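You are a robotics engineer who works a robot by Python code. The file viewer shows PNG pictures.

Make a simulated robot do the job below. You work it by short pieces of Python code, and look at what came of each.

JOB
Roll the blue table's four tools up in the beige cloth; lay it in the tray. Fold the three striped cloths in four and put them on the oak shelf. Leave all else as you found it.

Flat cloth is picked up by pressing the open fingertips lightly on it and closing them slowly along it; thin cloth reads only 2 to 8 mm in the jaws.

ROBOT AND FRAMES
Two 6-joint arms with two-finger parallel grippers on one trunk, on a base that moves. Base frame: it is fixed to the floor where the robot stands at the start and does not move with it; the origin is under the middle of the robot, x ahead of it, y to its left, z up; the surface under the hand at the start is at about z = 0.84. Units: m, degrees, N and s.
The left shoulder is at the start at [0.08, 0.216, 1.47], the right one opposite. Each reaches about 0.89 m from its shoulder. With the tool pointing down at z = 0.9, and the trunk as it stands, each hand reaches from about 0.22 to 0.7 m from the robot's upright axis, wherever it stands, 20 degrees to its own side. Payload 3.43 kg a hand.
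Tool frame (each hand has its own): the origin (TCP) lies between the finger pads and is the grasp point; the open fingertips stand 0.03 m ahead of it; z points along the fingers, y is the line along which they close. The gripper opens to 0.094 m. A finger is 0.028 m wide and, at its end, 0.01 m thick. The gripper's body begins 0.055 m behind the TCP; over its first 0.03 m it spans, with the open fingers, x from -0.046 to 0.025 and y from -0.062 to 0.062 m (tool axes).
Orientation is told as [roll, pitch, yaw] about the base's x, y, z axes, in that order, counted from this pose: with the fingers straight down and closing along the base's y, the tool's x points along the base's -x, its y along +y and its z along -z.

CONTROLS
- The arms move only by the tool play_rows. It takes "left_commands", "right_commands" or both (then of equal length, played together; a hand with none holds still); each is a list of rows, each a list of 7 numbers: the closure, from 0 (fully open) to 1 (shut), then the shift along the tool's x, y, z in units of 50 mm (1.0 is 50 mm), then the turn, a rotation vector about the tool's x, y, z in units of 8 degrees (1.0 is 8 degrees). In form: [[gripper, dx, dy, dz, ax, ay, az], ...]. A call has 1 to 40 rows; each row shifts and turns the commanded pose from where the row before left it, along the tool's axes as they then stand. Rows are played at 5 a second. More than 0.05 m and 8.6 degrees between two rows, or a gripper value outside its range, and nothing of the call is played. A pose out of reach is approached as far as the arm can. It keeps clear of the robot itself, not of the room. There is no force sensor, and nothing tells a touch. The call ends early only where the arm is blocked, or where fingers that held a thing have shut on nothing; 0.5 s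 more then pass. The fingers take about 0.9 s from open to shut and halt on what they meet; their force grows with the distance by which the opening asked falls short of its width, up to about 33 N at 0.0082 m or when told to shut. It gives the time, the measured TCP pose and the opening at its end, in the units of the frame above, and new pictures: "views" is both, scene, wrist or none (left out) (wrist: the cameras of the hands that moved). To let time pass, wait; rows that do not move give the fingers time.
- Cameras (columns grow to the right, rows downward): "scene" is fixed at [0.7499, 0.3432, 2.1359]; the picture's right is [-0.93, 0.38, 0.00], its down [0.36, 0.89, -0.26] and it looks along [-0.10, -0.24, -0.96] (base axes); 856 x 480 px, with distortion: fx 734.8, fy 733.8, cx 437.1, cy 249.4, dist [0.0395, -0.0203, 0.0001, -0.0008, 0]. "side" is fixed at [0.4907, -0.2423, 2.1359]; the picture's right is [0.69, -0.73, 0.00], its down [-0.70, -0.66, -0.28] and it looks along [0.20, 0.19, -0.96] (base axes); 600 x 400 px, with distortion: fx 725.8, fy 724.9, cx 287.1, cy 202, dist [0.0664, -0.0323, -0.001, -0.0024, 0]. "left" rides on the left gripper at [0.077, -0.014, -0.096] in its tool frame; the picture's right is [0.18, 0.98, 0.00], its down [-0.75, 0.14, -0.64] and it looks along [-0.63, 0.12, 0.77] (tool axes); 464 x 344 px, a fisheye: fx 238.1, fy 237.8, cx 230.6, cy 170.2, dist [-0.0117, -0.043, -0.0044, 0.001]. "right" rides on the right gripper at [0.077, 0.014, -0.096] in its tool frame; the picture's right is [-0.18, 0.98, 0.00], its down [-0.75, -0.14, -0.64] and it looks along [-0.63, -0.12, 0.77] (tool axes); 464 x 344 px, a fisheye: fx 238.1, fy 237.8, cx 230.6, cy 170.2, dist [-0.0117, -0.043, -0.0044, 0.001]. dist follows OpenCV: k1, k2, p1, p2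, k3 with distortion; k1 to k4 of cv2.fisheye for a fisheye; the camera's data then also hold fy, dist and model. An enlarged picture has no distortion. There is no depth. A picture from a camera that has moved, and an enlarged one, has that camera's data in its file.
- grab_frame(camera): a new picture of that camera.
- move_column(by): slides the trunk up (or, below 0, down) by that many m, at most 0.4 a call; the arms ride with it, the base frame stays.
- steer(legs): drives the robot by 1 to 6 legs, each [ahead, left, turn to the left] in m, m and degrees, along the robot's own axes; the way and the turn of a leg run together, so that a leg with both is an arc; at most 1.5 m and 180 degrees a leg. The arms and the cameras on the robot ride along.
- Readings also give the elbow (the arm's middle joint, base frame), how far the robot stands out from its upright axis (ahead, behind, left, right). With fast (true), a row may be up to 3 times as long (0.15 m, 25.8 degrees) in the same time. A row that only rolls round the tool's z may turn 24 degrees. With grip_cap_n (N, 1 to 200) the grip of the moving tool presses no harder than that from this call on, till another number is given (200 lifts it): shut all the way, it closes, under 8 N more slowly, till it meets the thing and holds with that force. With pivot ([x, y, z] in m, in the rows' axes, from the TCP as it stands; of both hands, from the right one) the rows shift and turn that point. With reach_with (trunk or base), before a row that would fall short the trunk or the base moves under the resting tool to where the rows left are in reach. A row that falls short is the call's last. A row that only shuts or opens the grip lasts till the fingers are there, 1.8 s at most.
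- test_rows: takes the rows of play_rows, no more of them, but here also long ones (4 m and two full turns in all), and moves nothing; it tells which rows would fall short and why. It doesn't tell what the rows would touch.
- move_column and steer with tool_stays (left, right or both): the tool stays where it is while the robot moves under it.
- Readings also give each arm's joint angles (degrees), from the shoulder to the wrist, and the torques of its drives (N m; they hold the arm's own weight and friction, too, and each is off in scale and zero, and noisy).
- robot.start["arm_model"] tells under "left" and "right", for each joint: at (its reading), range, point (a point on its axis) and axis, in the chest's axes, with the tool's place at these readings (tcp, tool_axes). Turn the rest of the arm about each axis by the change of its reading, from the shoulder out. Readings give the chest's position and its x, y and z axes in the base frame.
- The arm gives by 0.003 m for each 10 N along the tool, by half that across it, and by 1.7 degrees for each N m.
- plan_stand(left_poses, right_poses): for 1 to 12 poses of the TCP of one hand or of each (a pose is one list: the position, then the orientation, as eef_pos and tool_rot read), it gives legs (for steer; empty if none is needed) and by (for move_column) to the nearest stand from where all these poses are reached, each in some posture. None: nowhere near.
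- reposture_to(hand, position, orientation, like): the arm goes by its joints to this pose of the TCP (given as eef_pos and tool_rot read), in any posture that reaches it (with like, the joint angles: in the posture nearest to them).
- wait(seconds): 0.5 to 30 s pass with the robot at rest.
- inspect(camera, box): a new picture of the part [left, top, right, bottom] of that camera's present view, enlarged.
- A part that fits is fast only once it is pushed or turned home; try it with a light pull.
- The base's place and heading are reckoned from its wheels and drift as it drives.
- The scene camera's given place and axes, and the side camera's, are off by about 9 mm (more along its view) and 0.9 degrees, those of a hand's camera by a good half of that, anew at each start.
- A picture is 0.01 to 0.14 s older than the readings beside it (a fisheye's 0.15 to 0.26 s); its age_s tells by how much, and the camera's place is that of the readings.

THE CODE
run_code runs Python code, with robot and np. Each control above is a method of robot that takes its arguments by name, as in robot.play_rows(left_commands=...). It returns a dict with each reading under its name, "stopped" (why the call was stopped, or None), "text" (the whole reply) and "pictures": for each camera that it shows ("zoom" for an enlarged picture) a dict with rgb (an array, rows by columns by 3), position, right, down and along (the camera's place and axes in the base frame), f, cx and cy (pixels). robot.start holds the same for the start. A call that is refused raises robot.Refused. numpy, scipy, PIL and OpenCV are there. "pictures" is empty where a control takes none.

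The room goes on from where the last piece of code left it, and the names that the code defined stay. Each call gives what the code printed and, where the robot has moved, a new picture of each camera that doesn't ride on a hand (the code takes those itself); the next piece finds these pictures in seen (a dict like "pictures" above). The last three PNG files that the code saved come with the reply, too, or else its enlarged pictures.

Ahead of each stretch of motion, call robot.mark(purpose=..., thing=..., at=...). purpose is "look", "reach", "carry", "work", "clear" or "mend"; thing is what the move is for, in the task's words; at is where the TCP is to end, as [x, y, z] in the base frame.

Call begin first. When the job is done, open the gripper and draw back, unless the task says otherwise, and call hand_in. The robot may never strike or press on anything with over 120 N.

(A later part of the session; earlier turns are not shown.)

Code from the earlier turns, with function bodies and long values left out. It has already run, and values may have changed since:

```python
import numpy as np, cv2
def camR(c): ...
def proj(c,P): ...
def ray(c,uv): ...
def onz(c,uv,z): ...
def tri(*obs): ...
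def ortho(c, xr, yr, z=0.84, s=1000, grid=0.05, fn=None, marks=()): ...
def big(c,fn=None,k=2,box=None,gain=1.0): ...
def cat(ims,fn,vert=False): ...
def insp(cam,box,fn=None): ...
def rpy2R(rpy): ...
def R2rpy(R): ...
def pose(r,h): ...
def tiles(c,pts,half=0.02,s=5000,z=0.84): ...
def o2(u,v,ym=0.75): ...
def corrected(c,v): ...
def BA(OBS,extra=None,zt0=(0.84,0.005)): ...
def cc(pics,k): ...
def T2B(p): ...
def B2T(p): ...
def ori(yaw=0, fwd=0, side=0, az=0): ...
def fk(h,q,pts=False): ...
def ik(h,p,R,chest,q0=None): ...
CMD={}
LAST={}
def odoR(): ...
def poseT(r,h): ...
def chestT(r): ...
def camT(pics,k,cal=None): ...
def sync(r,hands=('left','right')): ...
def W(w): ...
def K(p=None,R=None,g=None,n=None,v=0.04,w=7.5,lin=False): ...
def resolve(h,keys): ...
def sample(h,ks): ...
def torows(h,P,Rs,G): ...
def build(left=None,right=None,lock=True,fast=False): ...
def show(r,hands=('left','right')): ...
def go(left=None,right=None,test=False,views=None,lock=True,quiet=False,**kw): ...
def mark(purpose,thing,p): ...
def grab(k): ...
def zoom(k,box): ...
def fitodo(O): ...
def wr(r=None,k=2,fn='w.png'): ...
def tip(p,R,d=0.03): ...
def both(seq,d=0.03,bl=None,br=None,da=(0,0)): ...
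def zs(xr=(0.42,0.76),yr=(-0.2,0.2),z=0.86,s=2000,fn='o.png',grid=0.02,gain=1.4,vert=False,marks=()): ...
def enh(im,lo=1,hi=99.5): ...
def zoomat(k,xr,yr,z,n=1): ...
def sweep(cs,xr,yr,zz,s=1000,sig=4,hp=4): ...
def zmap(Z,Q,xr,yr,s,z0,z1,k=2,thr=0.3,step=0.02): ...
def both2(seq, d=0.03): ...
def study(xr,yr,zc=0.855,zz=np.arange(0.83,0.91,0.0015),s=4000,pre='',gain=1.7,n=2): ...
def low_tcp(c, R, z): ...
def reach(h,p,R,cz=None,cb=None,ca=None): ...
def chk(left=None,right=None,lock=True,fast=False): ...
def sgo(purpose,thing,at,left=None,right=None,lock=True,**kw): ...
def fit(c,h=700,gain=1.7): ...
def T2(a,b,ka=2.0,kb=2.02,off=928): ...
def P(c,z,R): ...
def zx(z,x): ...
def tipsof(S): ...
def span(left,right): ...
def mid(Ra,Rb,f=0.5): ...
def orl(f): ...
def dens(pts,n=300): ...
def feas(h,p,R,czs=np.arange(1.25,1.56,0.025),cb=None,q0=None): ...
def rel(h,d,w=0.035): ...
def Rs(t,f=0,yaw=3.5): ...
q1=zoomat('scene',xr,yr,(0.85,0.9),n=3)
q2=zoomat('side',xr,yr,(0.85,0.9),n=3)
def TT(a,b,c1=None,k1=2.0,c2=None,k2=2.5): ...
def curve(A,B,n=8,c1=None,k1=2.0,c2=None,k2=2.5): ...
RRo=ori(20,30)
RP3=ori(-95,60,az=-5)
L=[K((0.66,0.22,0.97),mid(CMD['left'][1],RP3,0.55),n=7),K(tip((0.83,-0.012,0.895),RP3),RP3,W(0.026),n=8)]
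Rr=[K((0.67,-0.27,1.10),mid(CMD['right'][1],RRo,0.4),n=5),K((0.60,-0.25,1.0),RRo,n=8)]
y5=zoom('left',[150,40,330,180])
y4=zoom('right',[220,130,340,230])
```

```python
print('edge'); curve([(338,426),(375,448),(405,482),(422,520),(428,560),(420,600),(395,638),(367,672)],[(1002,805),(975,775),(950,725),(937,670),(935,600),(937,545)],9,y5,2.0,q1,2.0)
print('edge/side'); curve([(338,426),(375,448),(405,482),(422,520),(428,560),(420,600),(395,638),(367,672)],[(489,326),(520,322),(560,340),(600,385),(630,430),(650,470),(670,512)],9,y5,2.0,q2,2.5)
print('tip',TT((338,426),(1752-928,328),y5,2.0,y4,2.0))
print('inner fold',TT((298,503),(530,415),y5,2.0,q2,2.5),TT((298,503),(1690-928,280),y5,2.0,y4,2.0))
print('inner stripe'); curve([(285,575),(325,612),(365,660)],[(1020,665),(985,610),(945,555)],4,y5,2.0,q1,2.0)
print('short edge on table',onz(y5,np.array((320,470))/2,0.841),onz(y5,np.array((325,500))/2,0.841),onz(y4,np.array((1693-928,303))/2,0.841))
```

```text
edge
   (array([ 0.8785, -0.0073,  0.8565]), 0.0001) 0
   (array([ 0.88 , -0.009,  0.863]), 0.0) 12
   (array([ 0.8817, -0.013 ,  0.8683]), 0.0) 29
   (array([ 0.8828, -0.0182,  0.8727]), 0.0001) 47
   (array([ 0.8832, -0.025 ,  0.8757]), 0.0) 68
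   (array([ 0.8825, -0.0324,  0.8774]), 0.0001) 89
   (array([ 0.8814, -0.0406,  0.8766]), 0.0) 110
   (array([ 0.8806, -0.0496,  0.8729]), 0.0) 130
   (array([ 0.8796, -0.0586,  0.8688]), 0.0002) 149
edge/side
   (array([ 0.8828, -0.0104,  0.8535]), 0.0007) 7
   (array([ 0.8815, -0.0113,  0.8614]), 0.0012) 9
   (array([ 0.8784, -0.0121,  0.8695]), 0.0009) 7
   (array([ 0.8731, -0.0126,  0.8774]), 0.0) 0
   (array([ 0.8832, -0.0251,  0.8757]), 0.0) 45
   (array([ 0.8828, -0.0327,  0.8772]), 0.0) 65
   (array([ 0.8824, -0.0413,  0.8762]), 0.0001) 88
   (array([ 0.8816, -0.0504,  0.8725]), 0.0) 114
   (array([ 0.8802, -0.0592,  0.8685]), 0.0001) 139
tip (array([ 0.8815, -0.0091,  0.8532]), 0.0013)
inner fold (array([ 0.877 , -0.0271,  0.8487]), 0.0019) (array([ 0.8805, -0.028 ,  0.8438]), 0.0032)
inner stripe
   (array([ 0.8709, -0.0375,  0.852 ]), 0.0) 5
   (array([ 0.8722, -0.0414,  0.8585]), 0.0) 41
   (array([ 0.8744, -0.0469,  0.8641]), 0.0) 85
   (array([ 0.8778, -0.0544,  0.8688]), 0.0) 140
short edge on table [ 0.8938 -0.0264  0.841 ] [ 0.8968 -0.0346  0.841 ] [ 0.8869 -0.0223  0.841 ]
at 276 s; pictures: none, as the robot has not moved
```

```python
zax=ori(0,64,az=-20)[:,2]; hx=np.cross([0,0,1],zax); hx/=np.linalg.norm(hx); up=np.cross(zax,hx)
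RP3=zx(zax,np.cos(np.radians(28))*hx-np.sin(np.radians(28))*up); print(RP3.round(2))
bias=np.array([0.002,0.0016,-0.003])
keys=[K(tip(np.array((0.862,-0.011,0.874))-bias,RP3),RP3,W(0.022),n=5),K(tip(np.array((0.897,-0.023,0.866))-bias,RP3),RP3,n=4)]
r=sgo('reach','orange striped cloth',keys[-1]['p'],left=keys)
y5=zoom('left',[160,60,300,180]); y4=zoom('right',[270,130,370,210]); cat([fit(y5,928,gain=1.4),fit(y4,928,gain=1.4)],'z.png')
```

```text
[[ 0.11  0.52  0.84]
 [ 0.9   0.31 -0.31]
 [-0.42  0.79 -0.44]]
rows 9 t=278.4 stopped=None chest=[ 0.127 -0.001  1.392]
 left p=[ 0.8705 -0.0131  0.8802] err_mm=[ 0.9  2.3 -2. ] ang=0.6 w=0.0212 q=[-19, 33, 0, 38, 5, -7, -68] tq=[0.21, 22.29, 0.11, 7.14, 0.01, 0.73, 0.04]
(464, 464) k=2.000
(464, 464) k=2.000
at 278 s; pictures: scene, side, z.png
```

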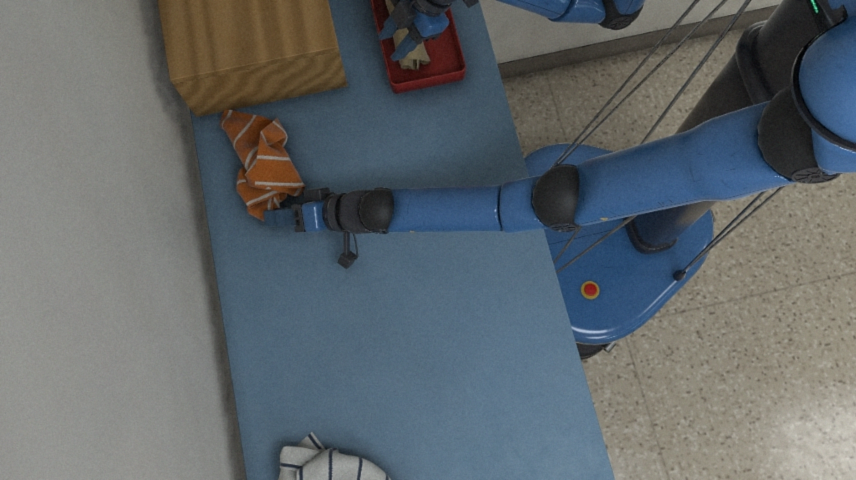

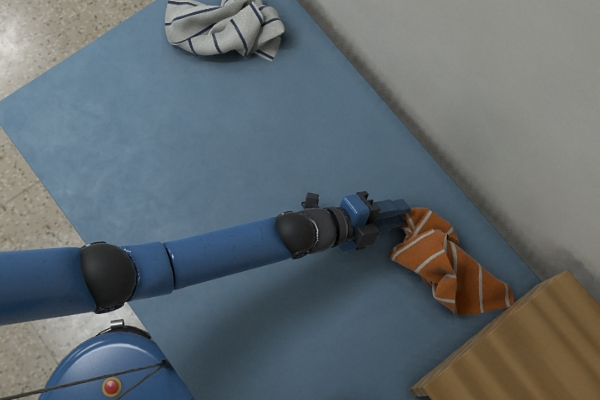

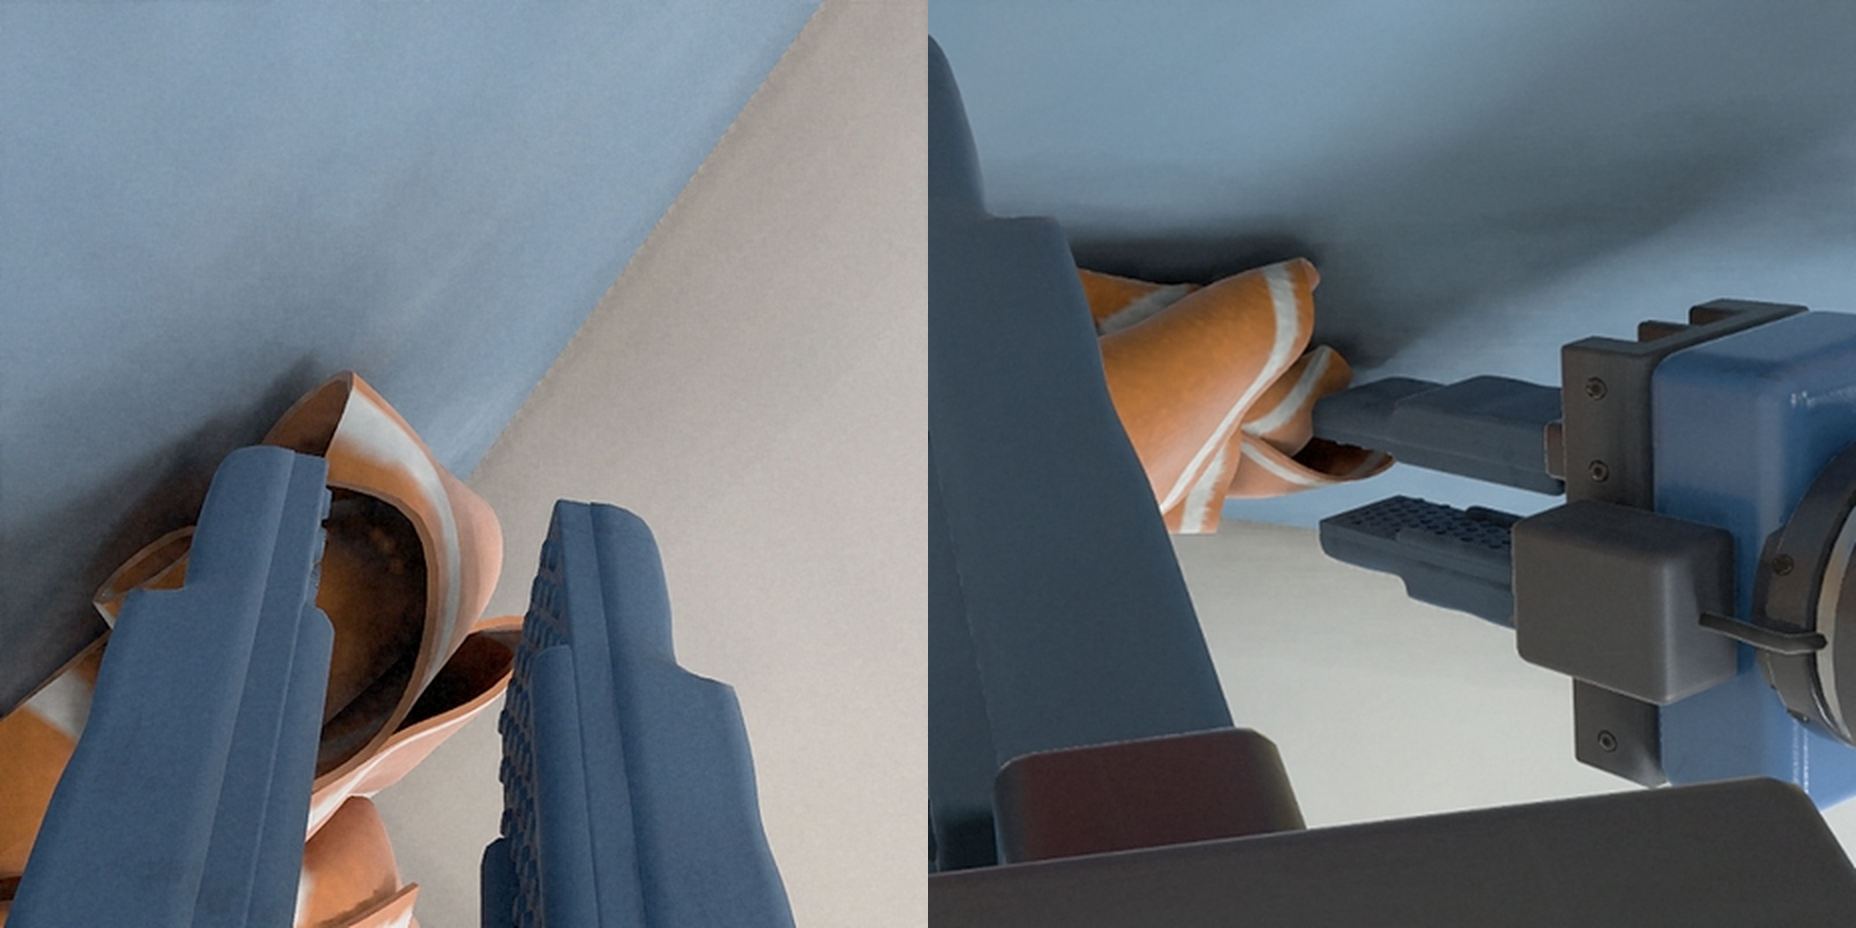

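```python
pT,RT_=poseT(LAST['r'],'left')
A=dens([(330,487),(380,492),(415,520),(428,570),(423,640),(400,715),(360,757),(320,778)],9)
B=dens([(1385-928,452),(1393-928,462),(1365-928,479),(1320-928,477),(1280-928,455),(1242-928,430)],150)
for p in A:
    ts=[tri((y5,p/2),(y4,q/2)) for q in B]; k=int(np.argmin([t[1].max() for t in ts])); print(np.round(ts[k][0],4),k,np.round(RT_.T@(ts[k][0]-pT)*1000,1),np.round(ts[k][1].max(),4))
y3=zoomat('side',(0.86,0.93),(-0.06,0.01),0.87,n=2); y2=zoomat('scene',(0.86,0.93),(-0.06,0.01),0.87,n=2); cat([fit(y2,560,gain=1.5),fit(y3,600,gain=1.5)],'z.png')
```

```text
[ 0.9186 -0.0425  0.8462] 148 [ -7.4 -11.1  64.4] 0.0009
[ 0.918  -0.0369  0.851 ] 127 [-4.3 -6.  60.1] 0.0
[ 0.8942 -0.0139  0.8618] 13 [ 9.5 -2.7 28.4] 0.0
[ 0.8947 -0.0181  0.8655] 28 [ 4.2 -0.7 28.4] 0.0
[ 0.8928 -0.0219  0.8681] 35 [-0.6 -0.7 26.8] 0.0006
[ 0.8887 -0.0239  0.8706] 34 [-3.9 -1.6 22.8] 0.0013
[ 0.8841 -0.0259  0.8724] 32 [-6.9 -3.  18.7] 0.0015
[ 0.8806 -0.0291  0.8734] 35 [-10.5  -5.1  16.2] 0.0006
[ 0.8741 -0.0281  0.8729] 22 [-10.1  -8.5  10.7] 0.0
(856, 479) k=1.169
(600, 396) k=1.515
at 278 s; pictures: z.png
```

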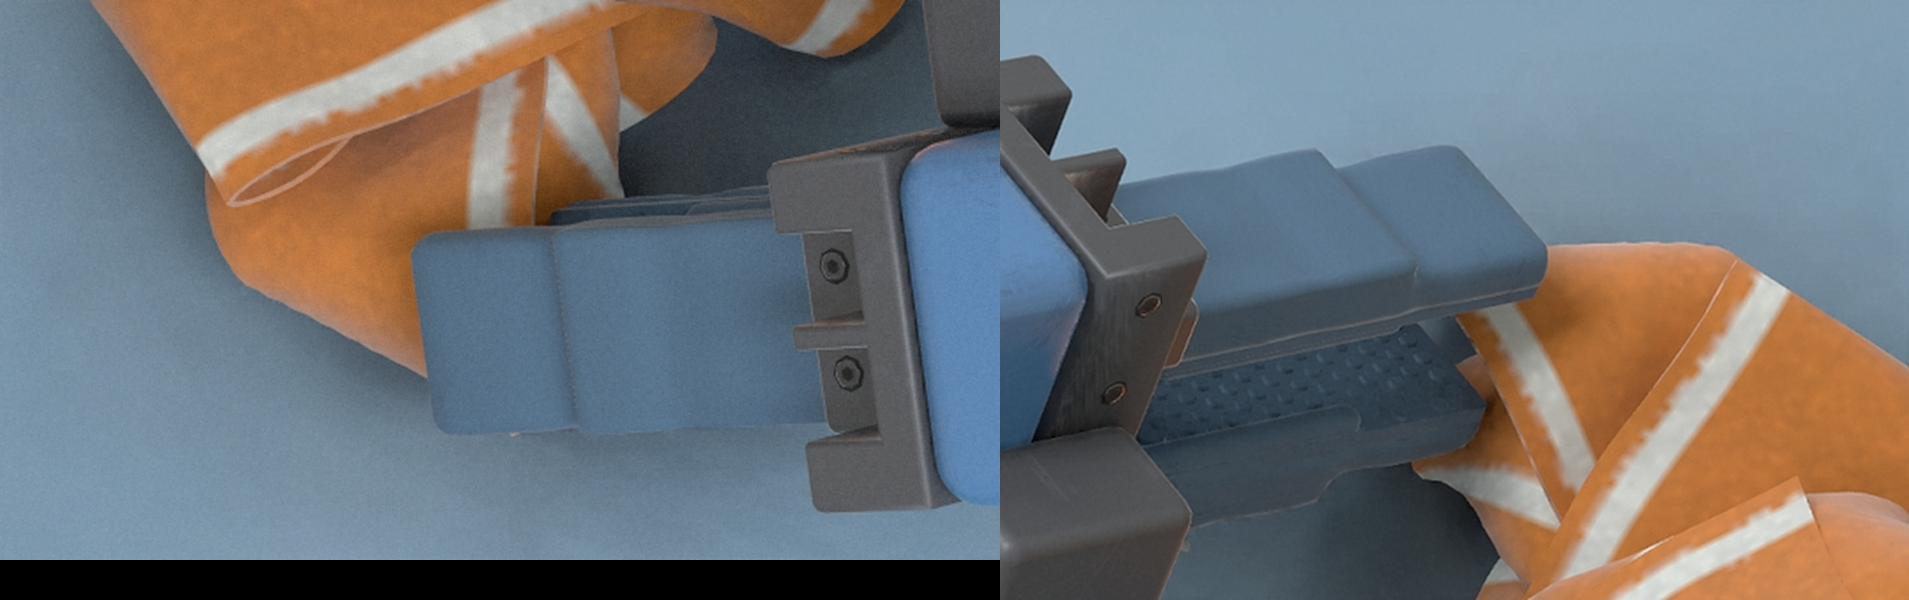

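```python
p0=CMD['left'][0]
def tl(x,y,z): return p0+RP3@np.array([x,y,z])/1000
keys=[K(tl(-2,0,-13),n=2),K(tl(-7,-2,-13),g=W(0.025),n=2),K(tl(-7,-1,-4),n=2),K(tl(-7,2,5),n=2)]
r=sgo('mend','orange striped cloth',keys[-1]['p'],left=keys)
y5=zoom('left',[160,60,300,180]); y4=zoom('right',[270,130,370,210]); cat([fit(y5,928,gain=1.4),fit(y4,928,gain=1.4)],'z.png')
y3=zoomat('side',(0.86,0.93),(-0.06,0.01),0.87,n=2); y2=zoomat('scene',(0.86,0.93),(-0.06,0.01),0.87,n=2); cat([fit(y2,560,gain=1.5),fit(y3,600,gain=1.5)],'z2.png')
```

```text
rows 8 t=280.4 stopped=None chest=[ 0.127 -0.001  1.392]
 left p=[ 0.8752 -0.0205  0.8818] err_mm=[ 1.   2.1 -2.7] ang=0.7 w=0.0244 q=[-19, 35, 0, 34, 1, -6, -63] tq=[-0.04, 23.12, 0.3, 7.88, -0.04, 0.6, 0.0]
(464, 464) k=2.000
(464, 464) k=2.000
(856, 479) k=1.169
(600, 396) k=1.515
at 280 s; pictures: scene, side, z.png, z2.png
```

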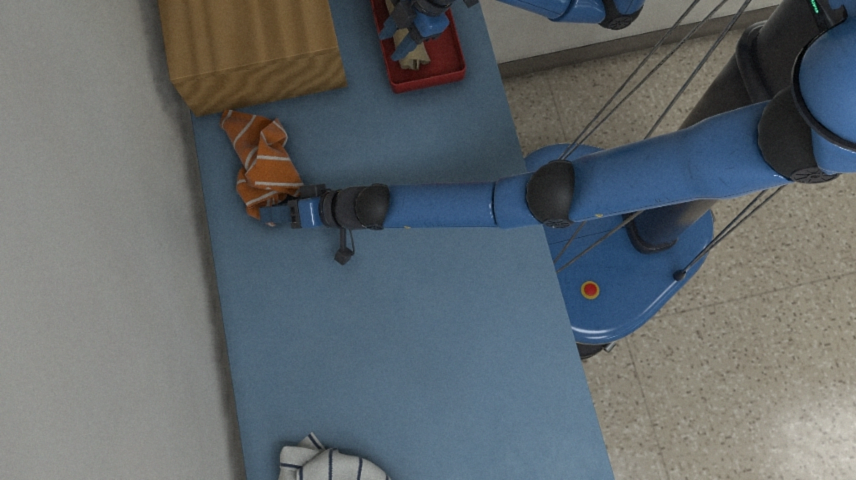

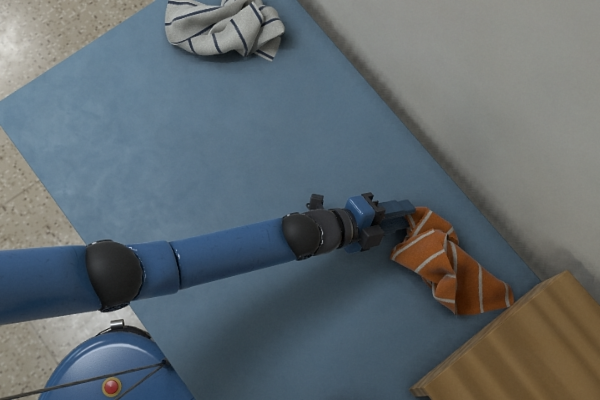

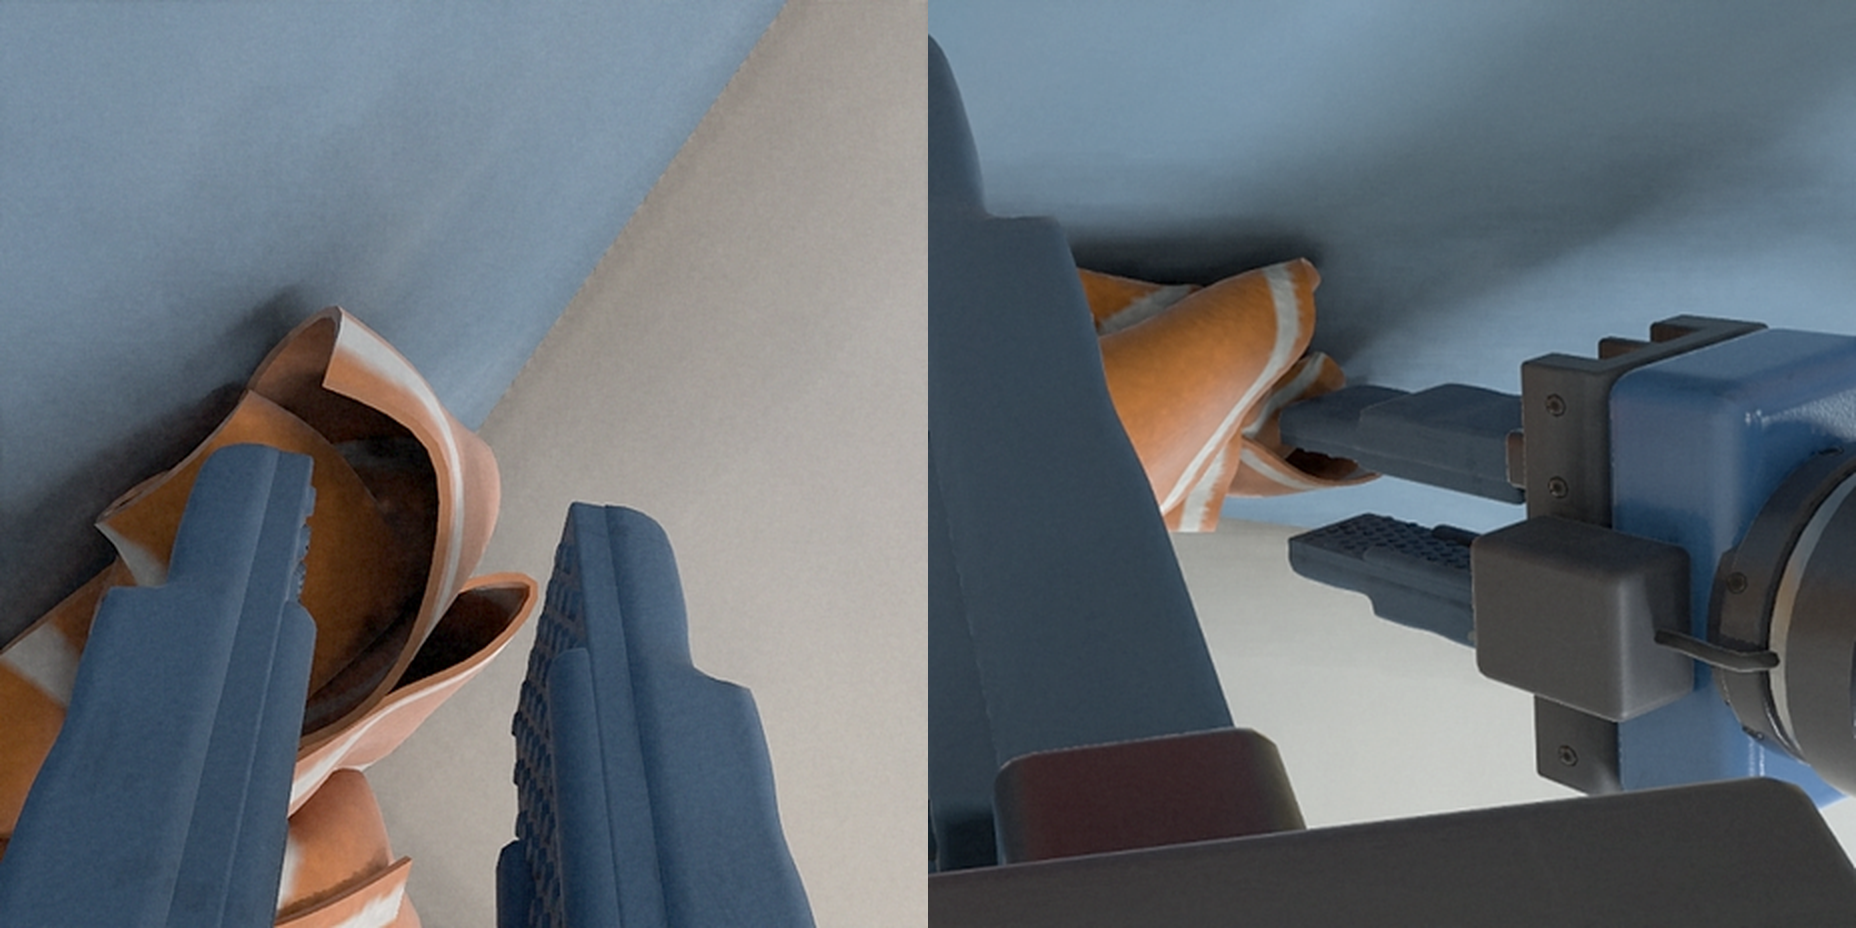

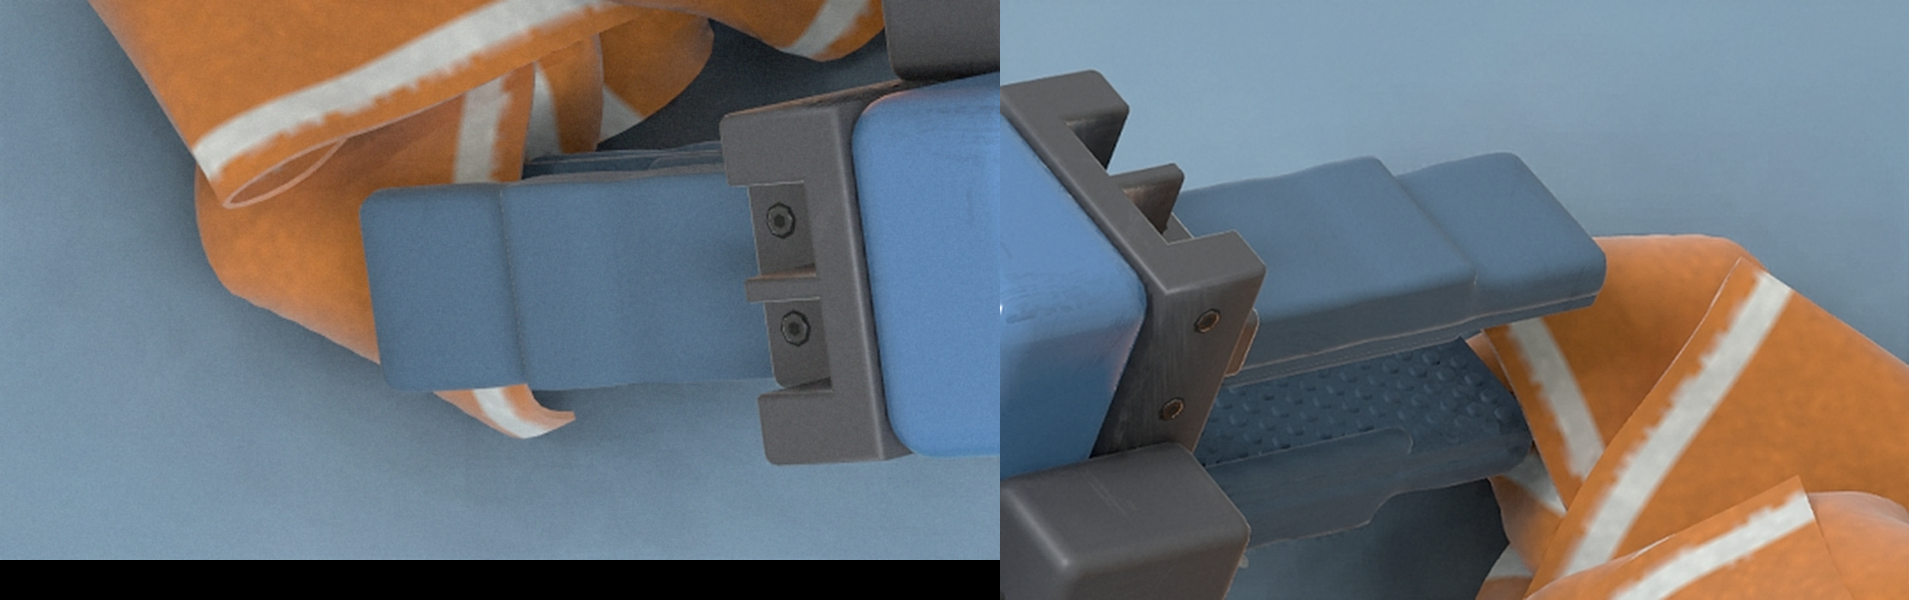

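```python
keys=[K(tl(-6,4,8),n=1),K(g=1.0,n=4),K(n=2)]
r=sgo('reach','orange striped cloth',keys[0]['p'],left=keys)
y5=zoom('left',[160,60,300,180]); a1=fit(y5,928,gain=1.4)
if r['left_width']>0.0006:
    RL_=ori(-95,55,az=-10)
    keys=[K(tip((0.86,0.04,0.905),RL_),RL_,n=4)]
    r=sgo('work','orange striped cloth',keys[0]['p'],left=keys)
y5=zoom('left',[130,60,330,220]); cat([a1,fit(y5,928,gain=1.4)],'z.png')
```

```text
rows 7 t=282.7 stopped=None chest=[ 0.127 -0.001  1.392]
 left p=[ 0.8783 -0.0195  0.8827] err_mm=[ 0.5  2.5 -1.7] ang=0.6 w=0.0018 q=[-19, 36, 0, 33, 3, -5, -65] tq=[0.3, 23.71, -0.2, 6.8, 0.03, 0.76, -0.03]
(464, 464) k=2.000
rows 4 t=284.1 stopped=None chest=[ 0.127 -0.001  1.392]
 left p=[0.8363 0.0463 0.9209] err_mm=[ 0.5  2.  -1.3] ang=0.6 w=0.0018 q=[-17, 21, 0, 70, -10, -37, -73] tq=[-0.6, 18.98, 0.0, 7.59, -0.25, 0.61, -0.04]
(464, 464) k=2.000
at 284 s; pictures: scene, side, z.png
```

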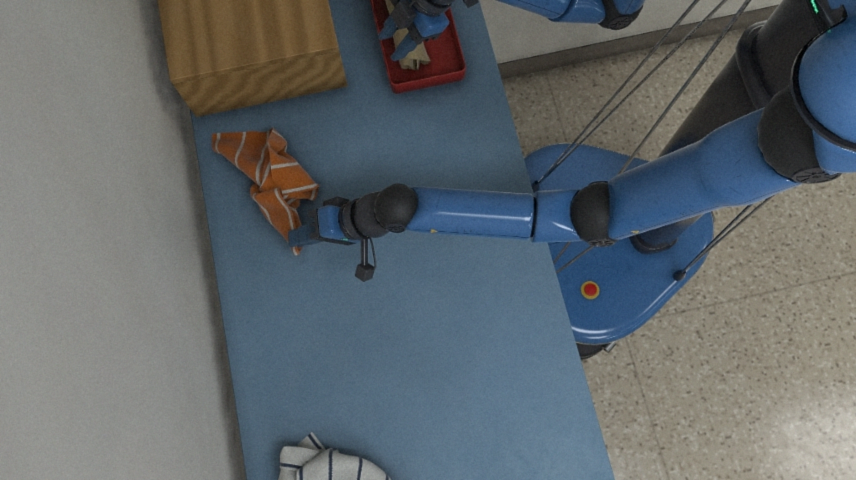

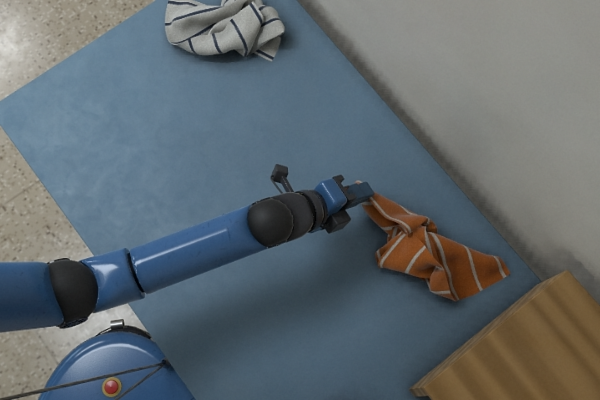

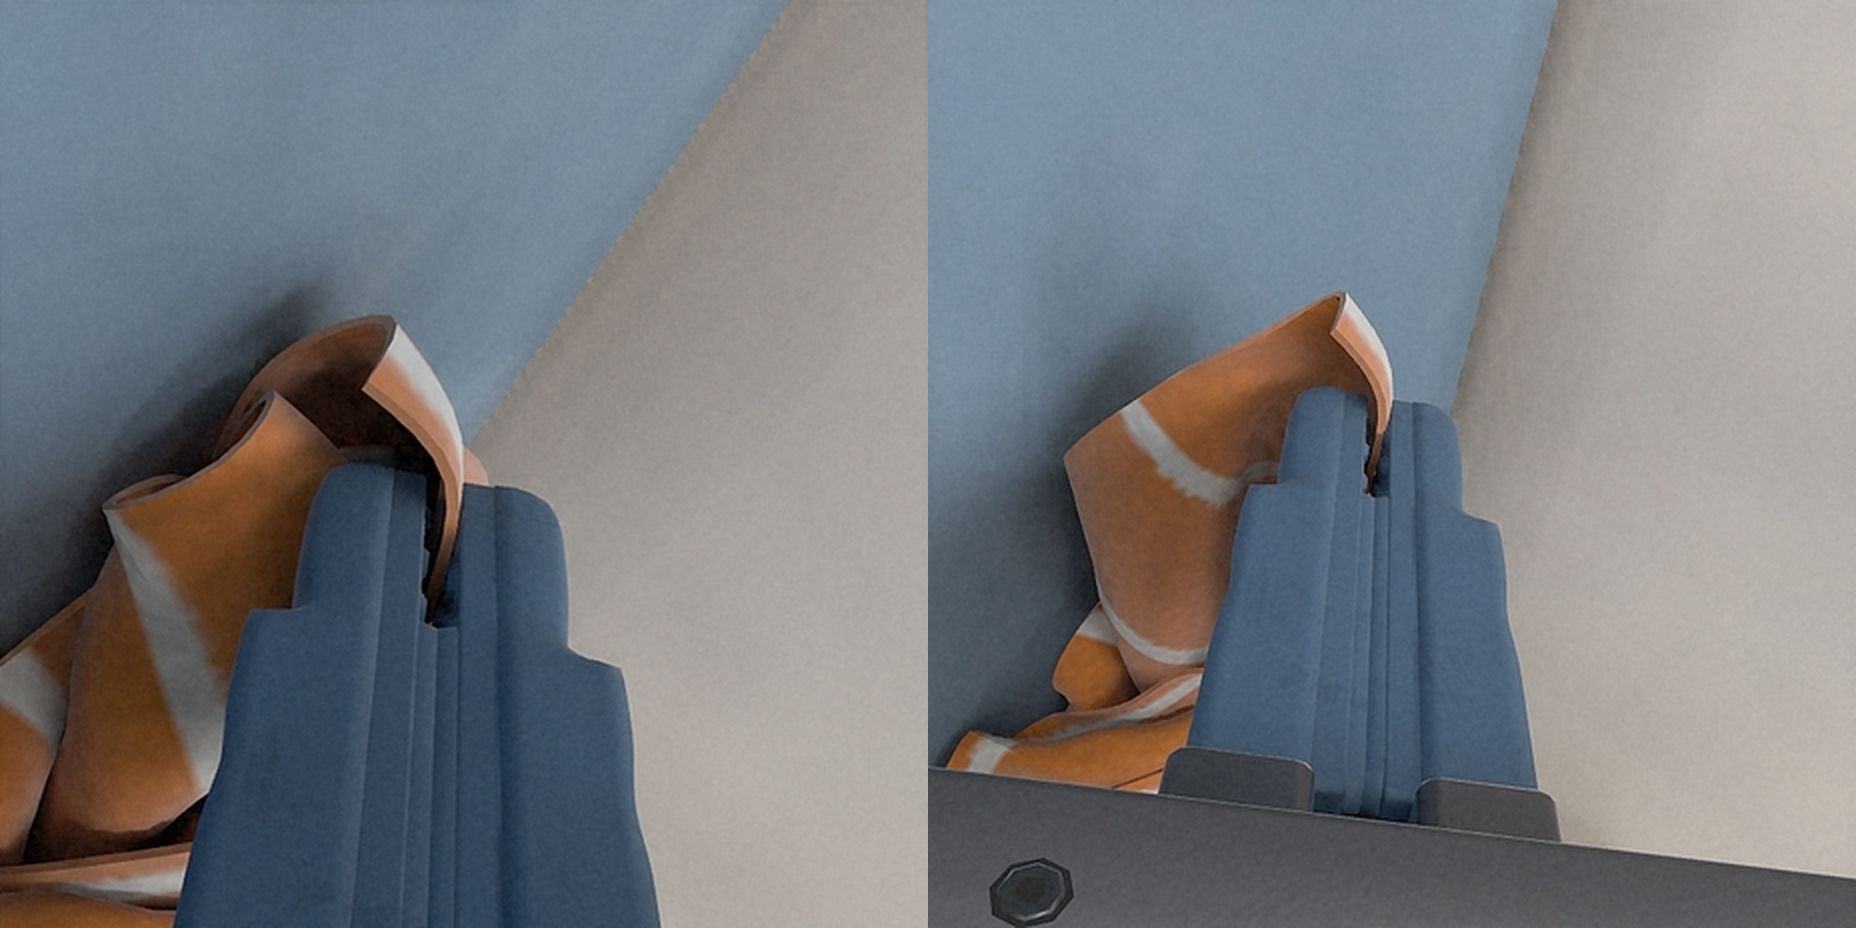

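```python
RL_=ori(-90,52)
keys=[K(tip((0.80,0.06,1.02),RL_),RL_,n=4),K(tip((0.70,0.10,1.135),RL_),RL_,n=6)]
r=sgo('work','orange striped cloth',keys[-1]['p']+[0,0,0.11],left=keys)
r=robot.move_column(by=0.11); sync(r); show(r)
wr()
z1=zoomat('scene',(0.62,0.80),(-0.02,0.2),(0.84,1.25)); z2=zoomat('side',(0.62,0.80),(-0.02,0.2),(0.84,1.25))
fit(z1,958).save('z.png'); fit(z2,990).save('z2.png')
```

```text
rows 10 t=286.8 stopped=None chest=[ 0.127 -0.001  1.392]
 left p=[0.6766 0.1003 1.1519] err_mm=[ 0.3  0.3 -1.6] ang=0.4 w=0.0018 q=[-20, 12, 0, 132, -16, -94, -78] tq=[-0.39, 14.16, -0.19, 5.41, -0.34, 0.56, -0.03]
t=288.7 stopped=None chest=[ 0.126 -0.001  1.502]
 left p=[0.6761 0.0997 1.261 ] err_mm=[0. 0. 0.] ang=0.0 w=0.0018 q=[-21, 12, 0, 132, -16, -93, -78] tq=[-0.16, 13.98, 0.41, 5.79, -0.24, 0.59, -0.14]
 right p=[ 0.5992 -0.2502  1.1098] err_mm=[0. 0. 0.] ang=0.0 w=0.0338 q=[6, -4, 0, 129, 3, -95, -26] tq=[1.47, 7.66, 0.3, 7.36, 0.04, 0.28, -0.01]
(856, 479) k=2.000
(600, 396) k=2.500
at 290 s; pictures: scene, side, w.png, z.png, z2.png
```

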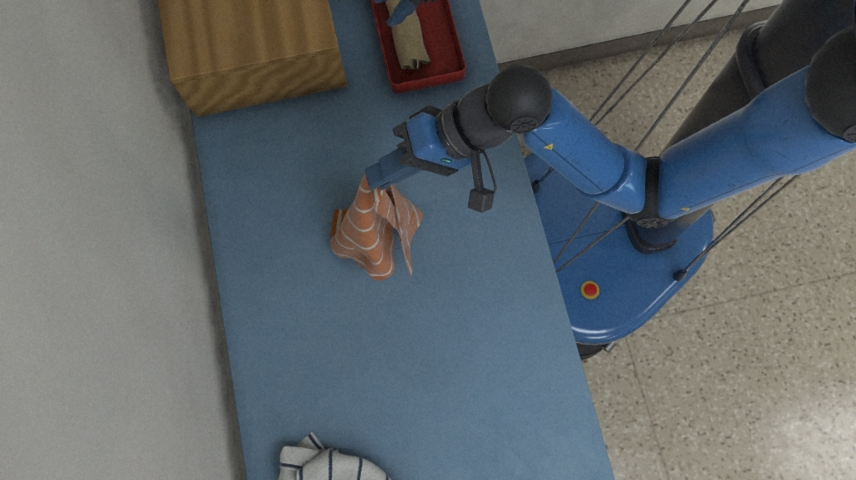

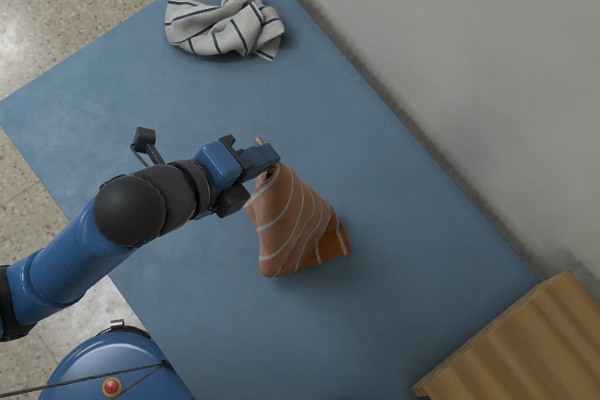

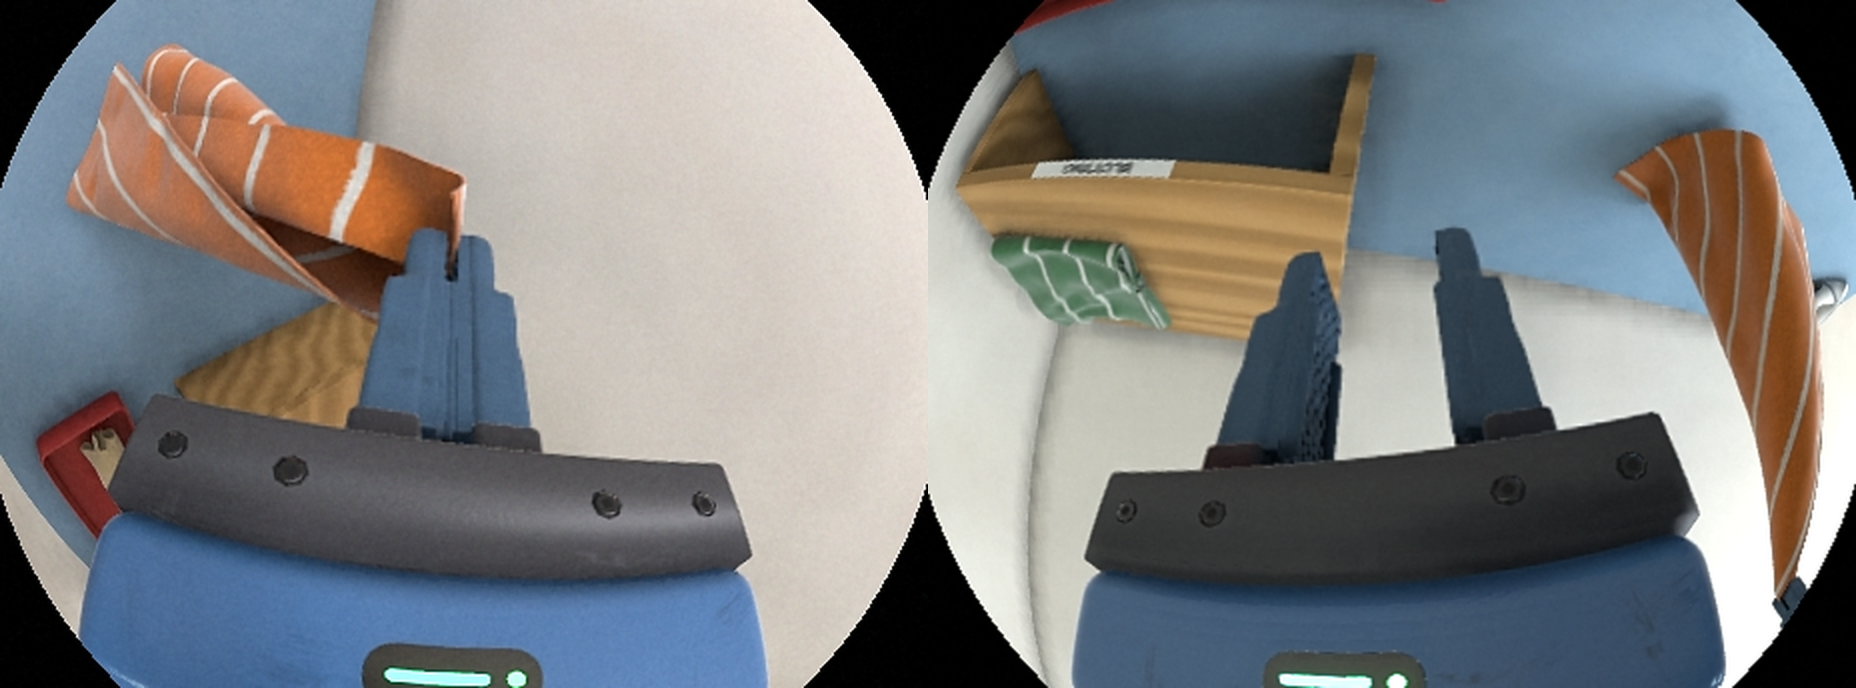

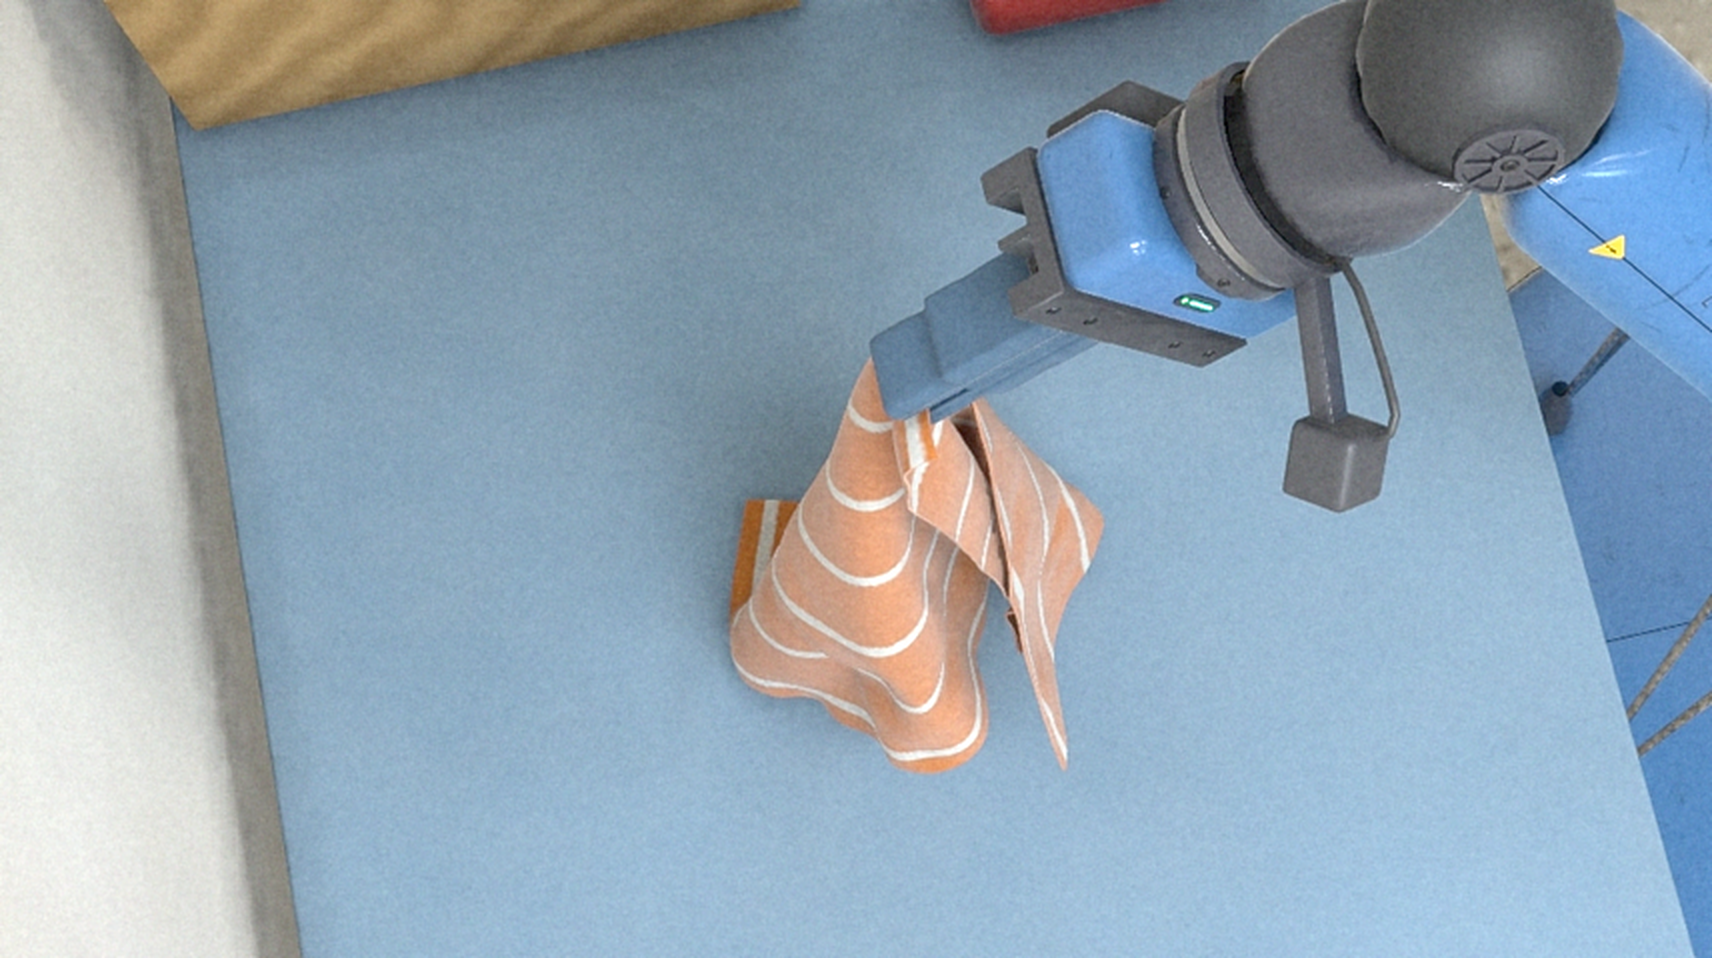

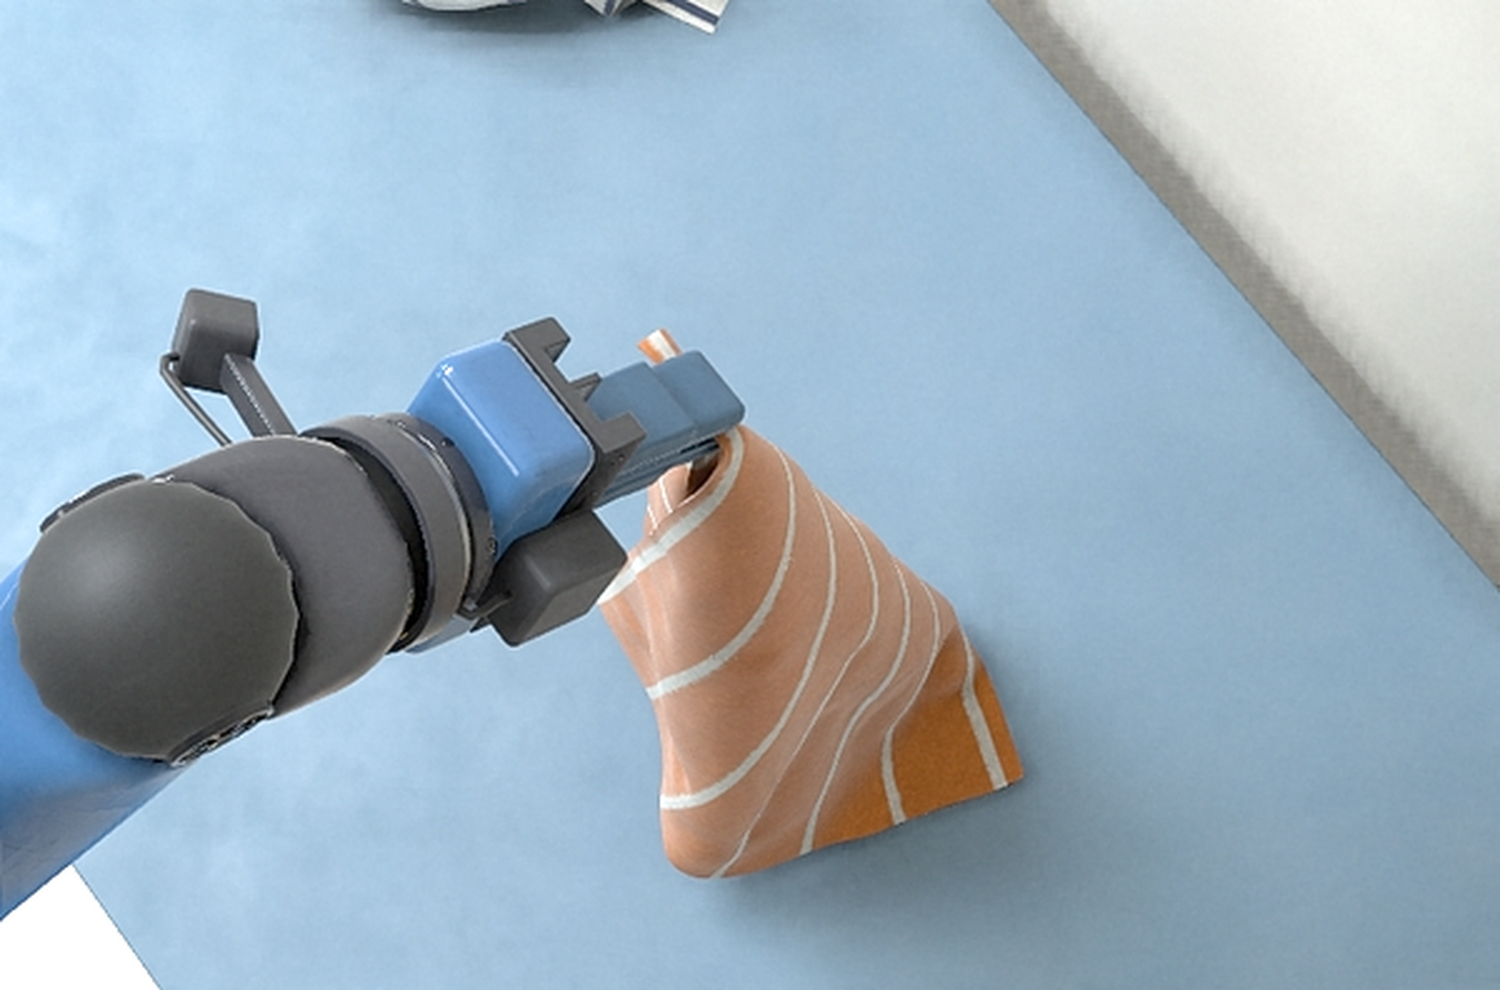

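```python
y5=zoom('left',[20,10,120,130]); fit(y5,928,gain=1.4).save('z.png')
cL=grab('left')
print('P1',TT((118,62),(1065,770),cL,2.0,z1,2.0)); print('flute',TT((68,203),(1104,525),cL,2.0,z1,2.0))
print('s2',TT((103,122),(1056,655),cL,2.0,z1,2.0),'s3',TT((77,178),(1087,570),cL,2.0,z1,2.0))
print('P2',TT((748,500),(1022,778),z1,2.0,z2,2.5))
```

```text
(464, 464) k=2.000
P1 (array([0.6714, 0.1557, 0.921 ]), 0.007)
flute (array([0.6246, 0.0468, 0.9091]), 0.0068)
s2 (array([0.6615, 0.1052, 0.9191]), 0.0051) s3 (array([0.6373, 0.0595, 0.8898]), 0.0068)
P2 (array([ 0.7814, -0.0195,  0.8396]), 0.0)
at 291 s; pictures: z.png
```

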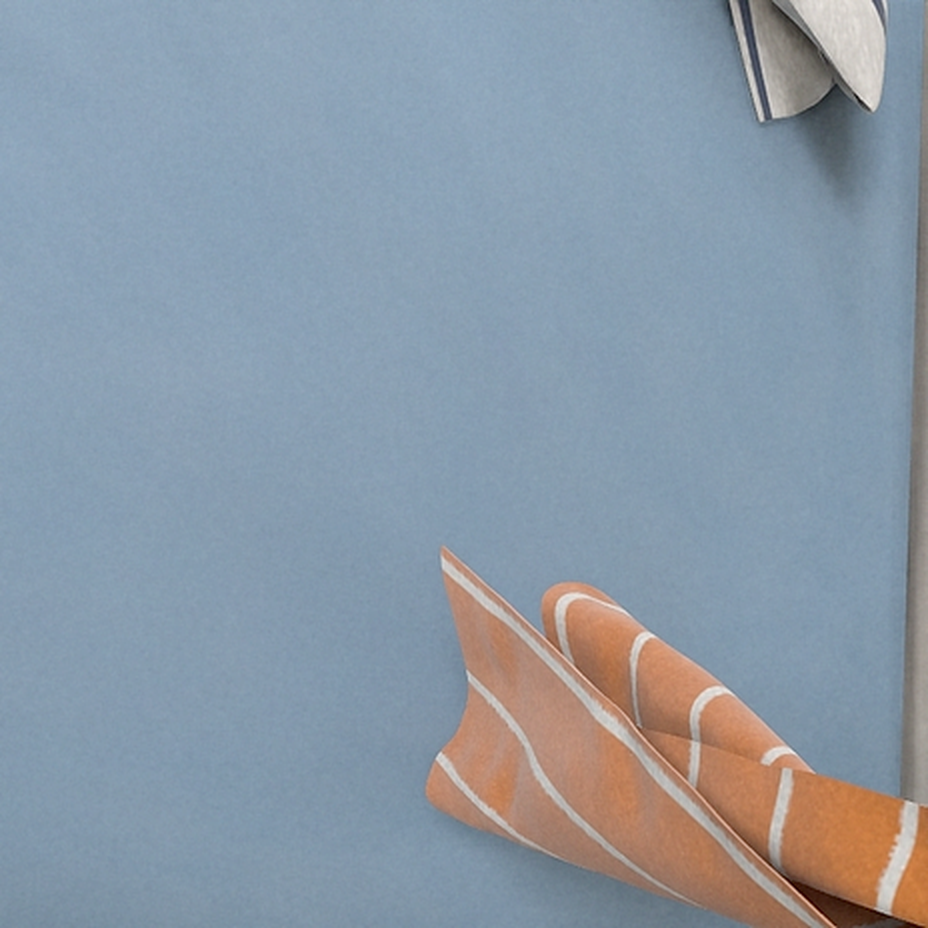

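```python
mark('work','orange striped cloth',CMD['left'][0]-[0,0,0.035])
r=robot.move_column(by=-0.035); sync(r)
RL_=ori(-90,52)
L=[K(tip((0.625,0.01,1.20),RL_),RL_,n=6),K(tip((0.645,0.005,1.16),RL_),RL_,n=3),K(tip((0.73,0.04,1.10),RL_),RL_,n=5),K(tip((0.785,0.075,1.06),RL_),RL_,n=4)]
RRo=ori(15,10)
Rr=[K((0.55,-0.19,0.99),RRo,W(0.034),n=14)]
r=sgo('work','orange striped cloth',L[-1]['p'],left=L,right=Rr,lock=False)
wr(); zs((0.52,0.88),(-0.18,0.22),z=0.843,s=2400,fn='o2.png')
```

```text
rows 18 t=296.5 stopped=None chest=[ 0.127 -0.001  1.467]
 left p=[0.7617 0.0762 1.0778] err_mm=[ 0.4  1.2 -0.7] ang=0.4 w=0.0018 q=[-20, 12, 0, 100, -18, -62, -69] tq=[-0.12, 15.77, -0.23, 7.68, -0.54, 0.54, 0.01]
 right p=[ 0.5499 -0.1898  0.9895] err_mm=[-0.1  0.2 -0.5] ang=0.2 w=0.0338 q=[-5, -6, 0, 118, -1, -103, -10] tq=[1.47, 7.17, 0.28, 6.95, -0.02, -0.06, -0.04]
at 297 s; pictures: scene, side, w.png, o2.png
```

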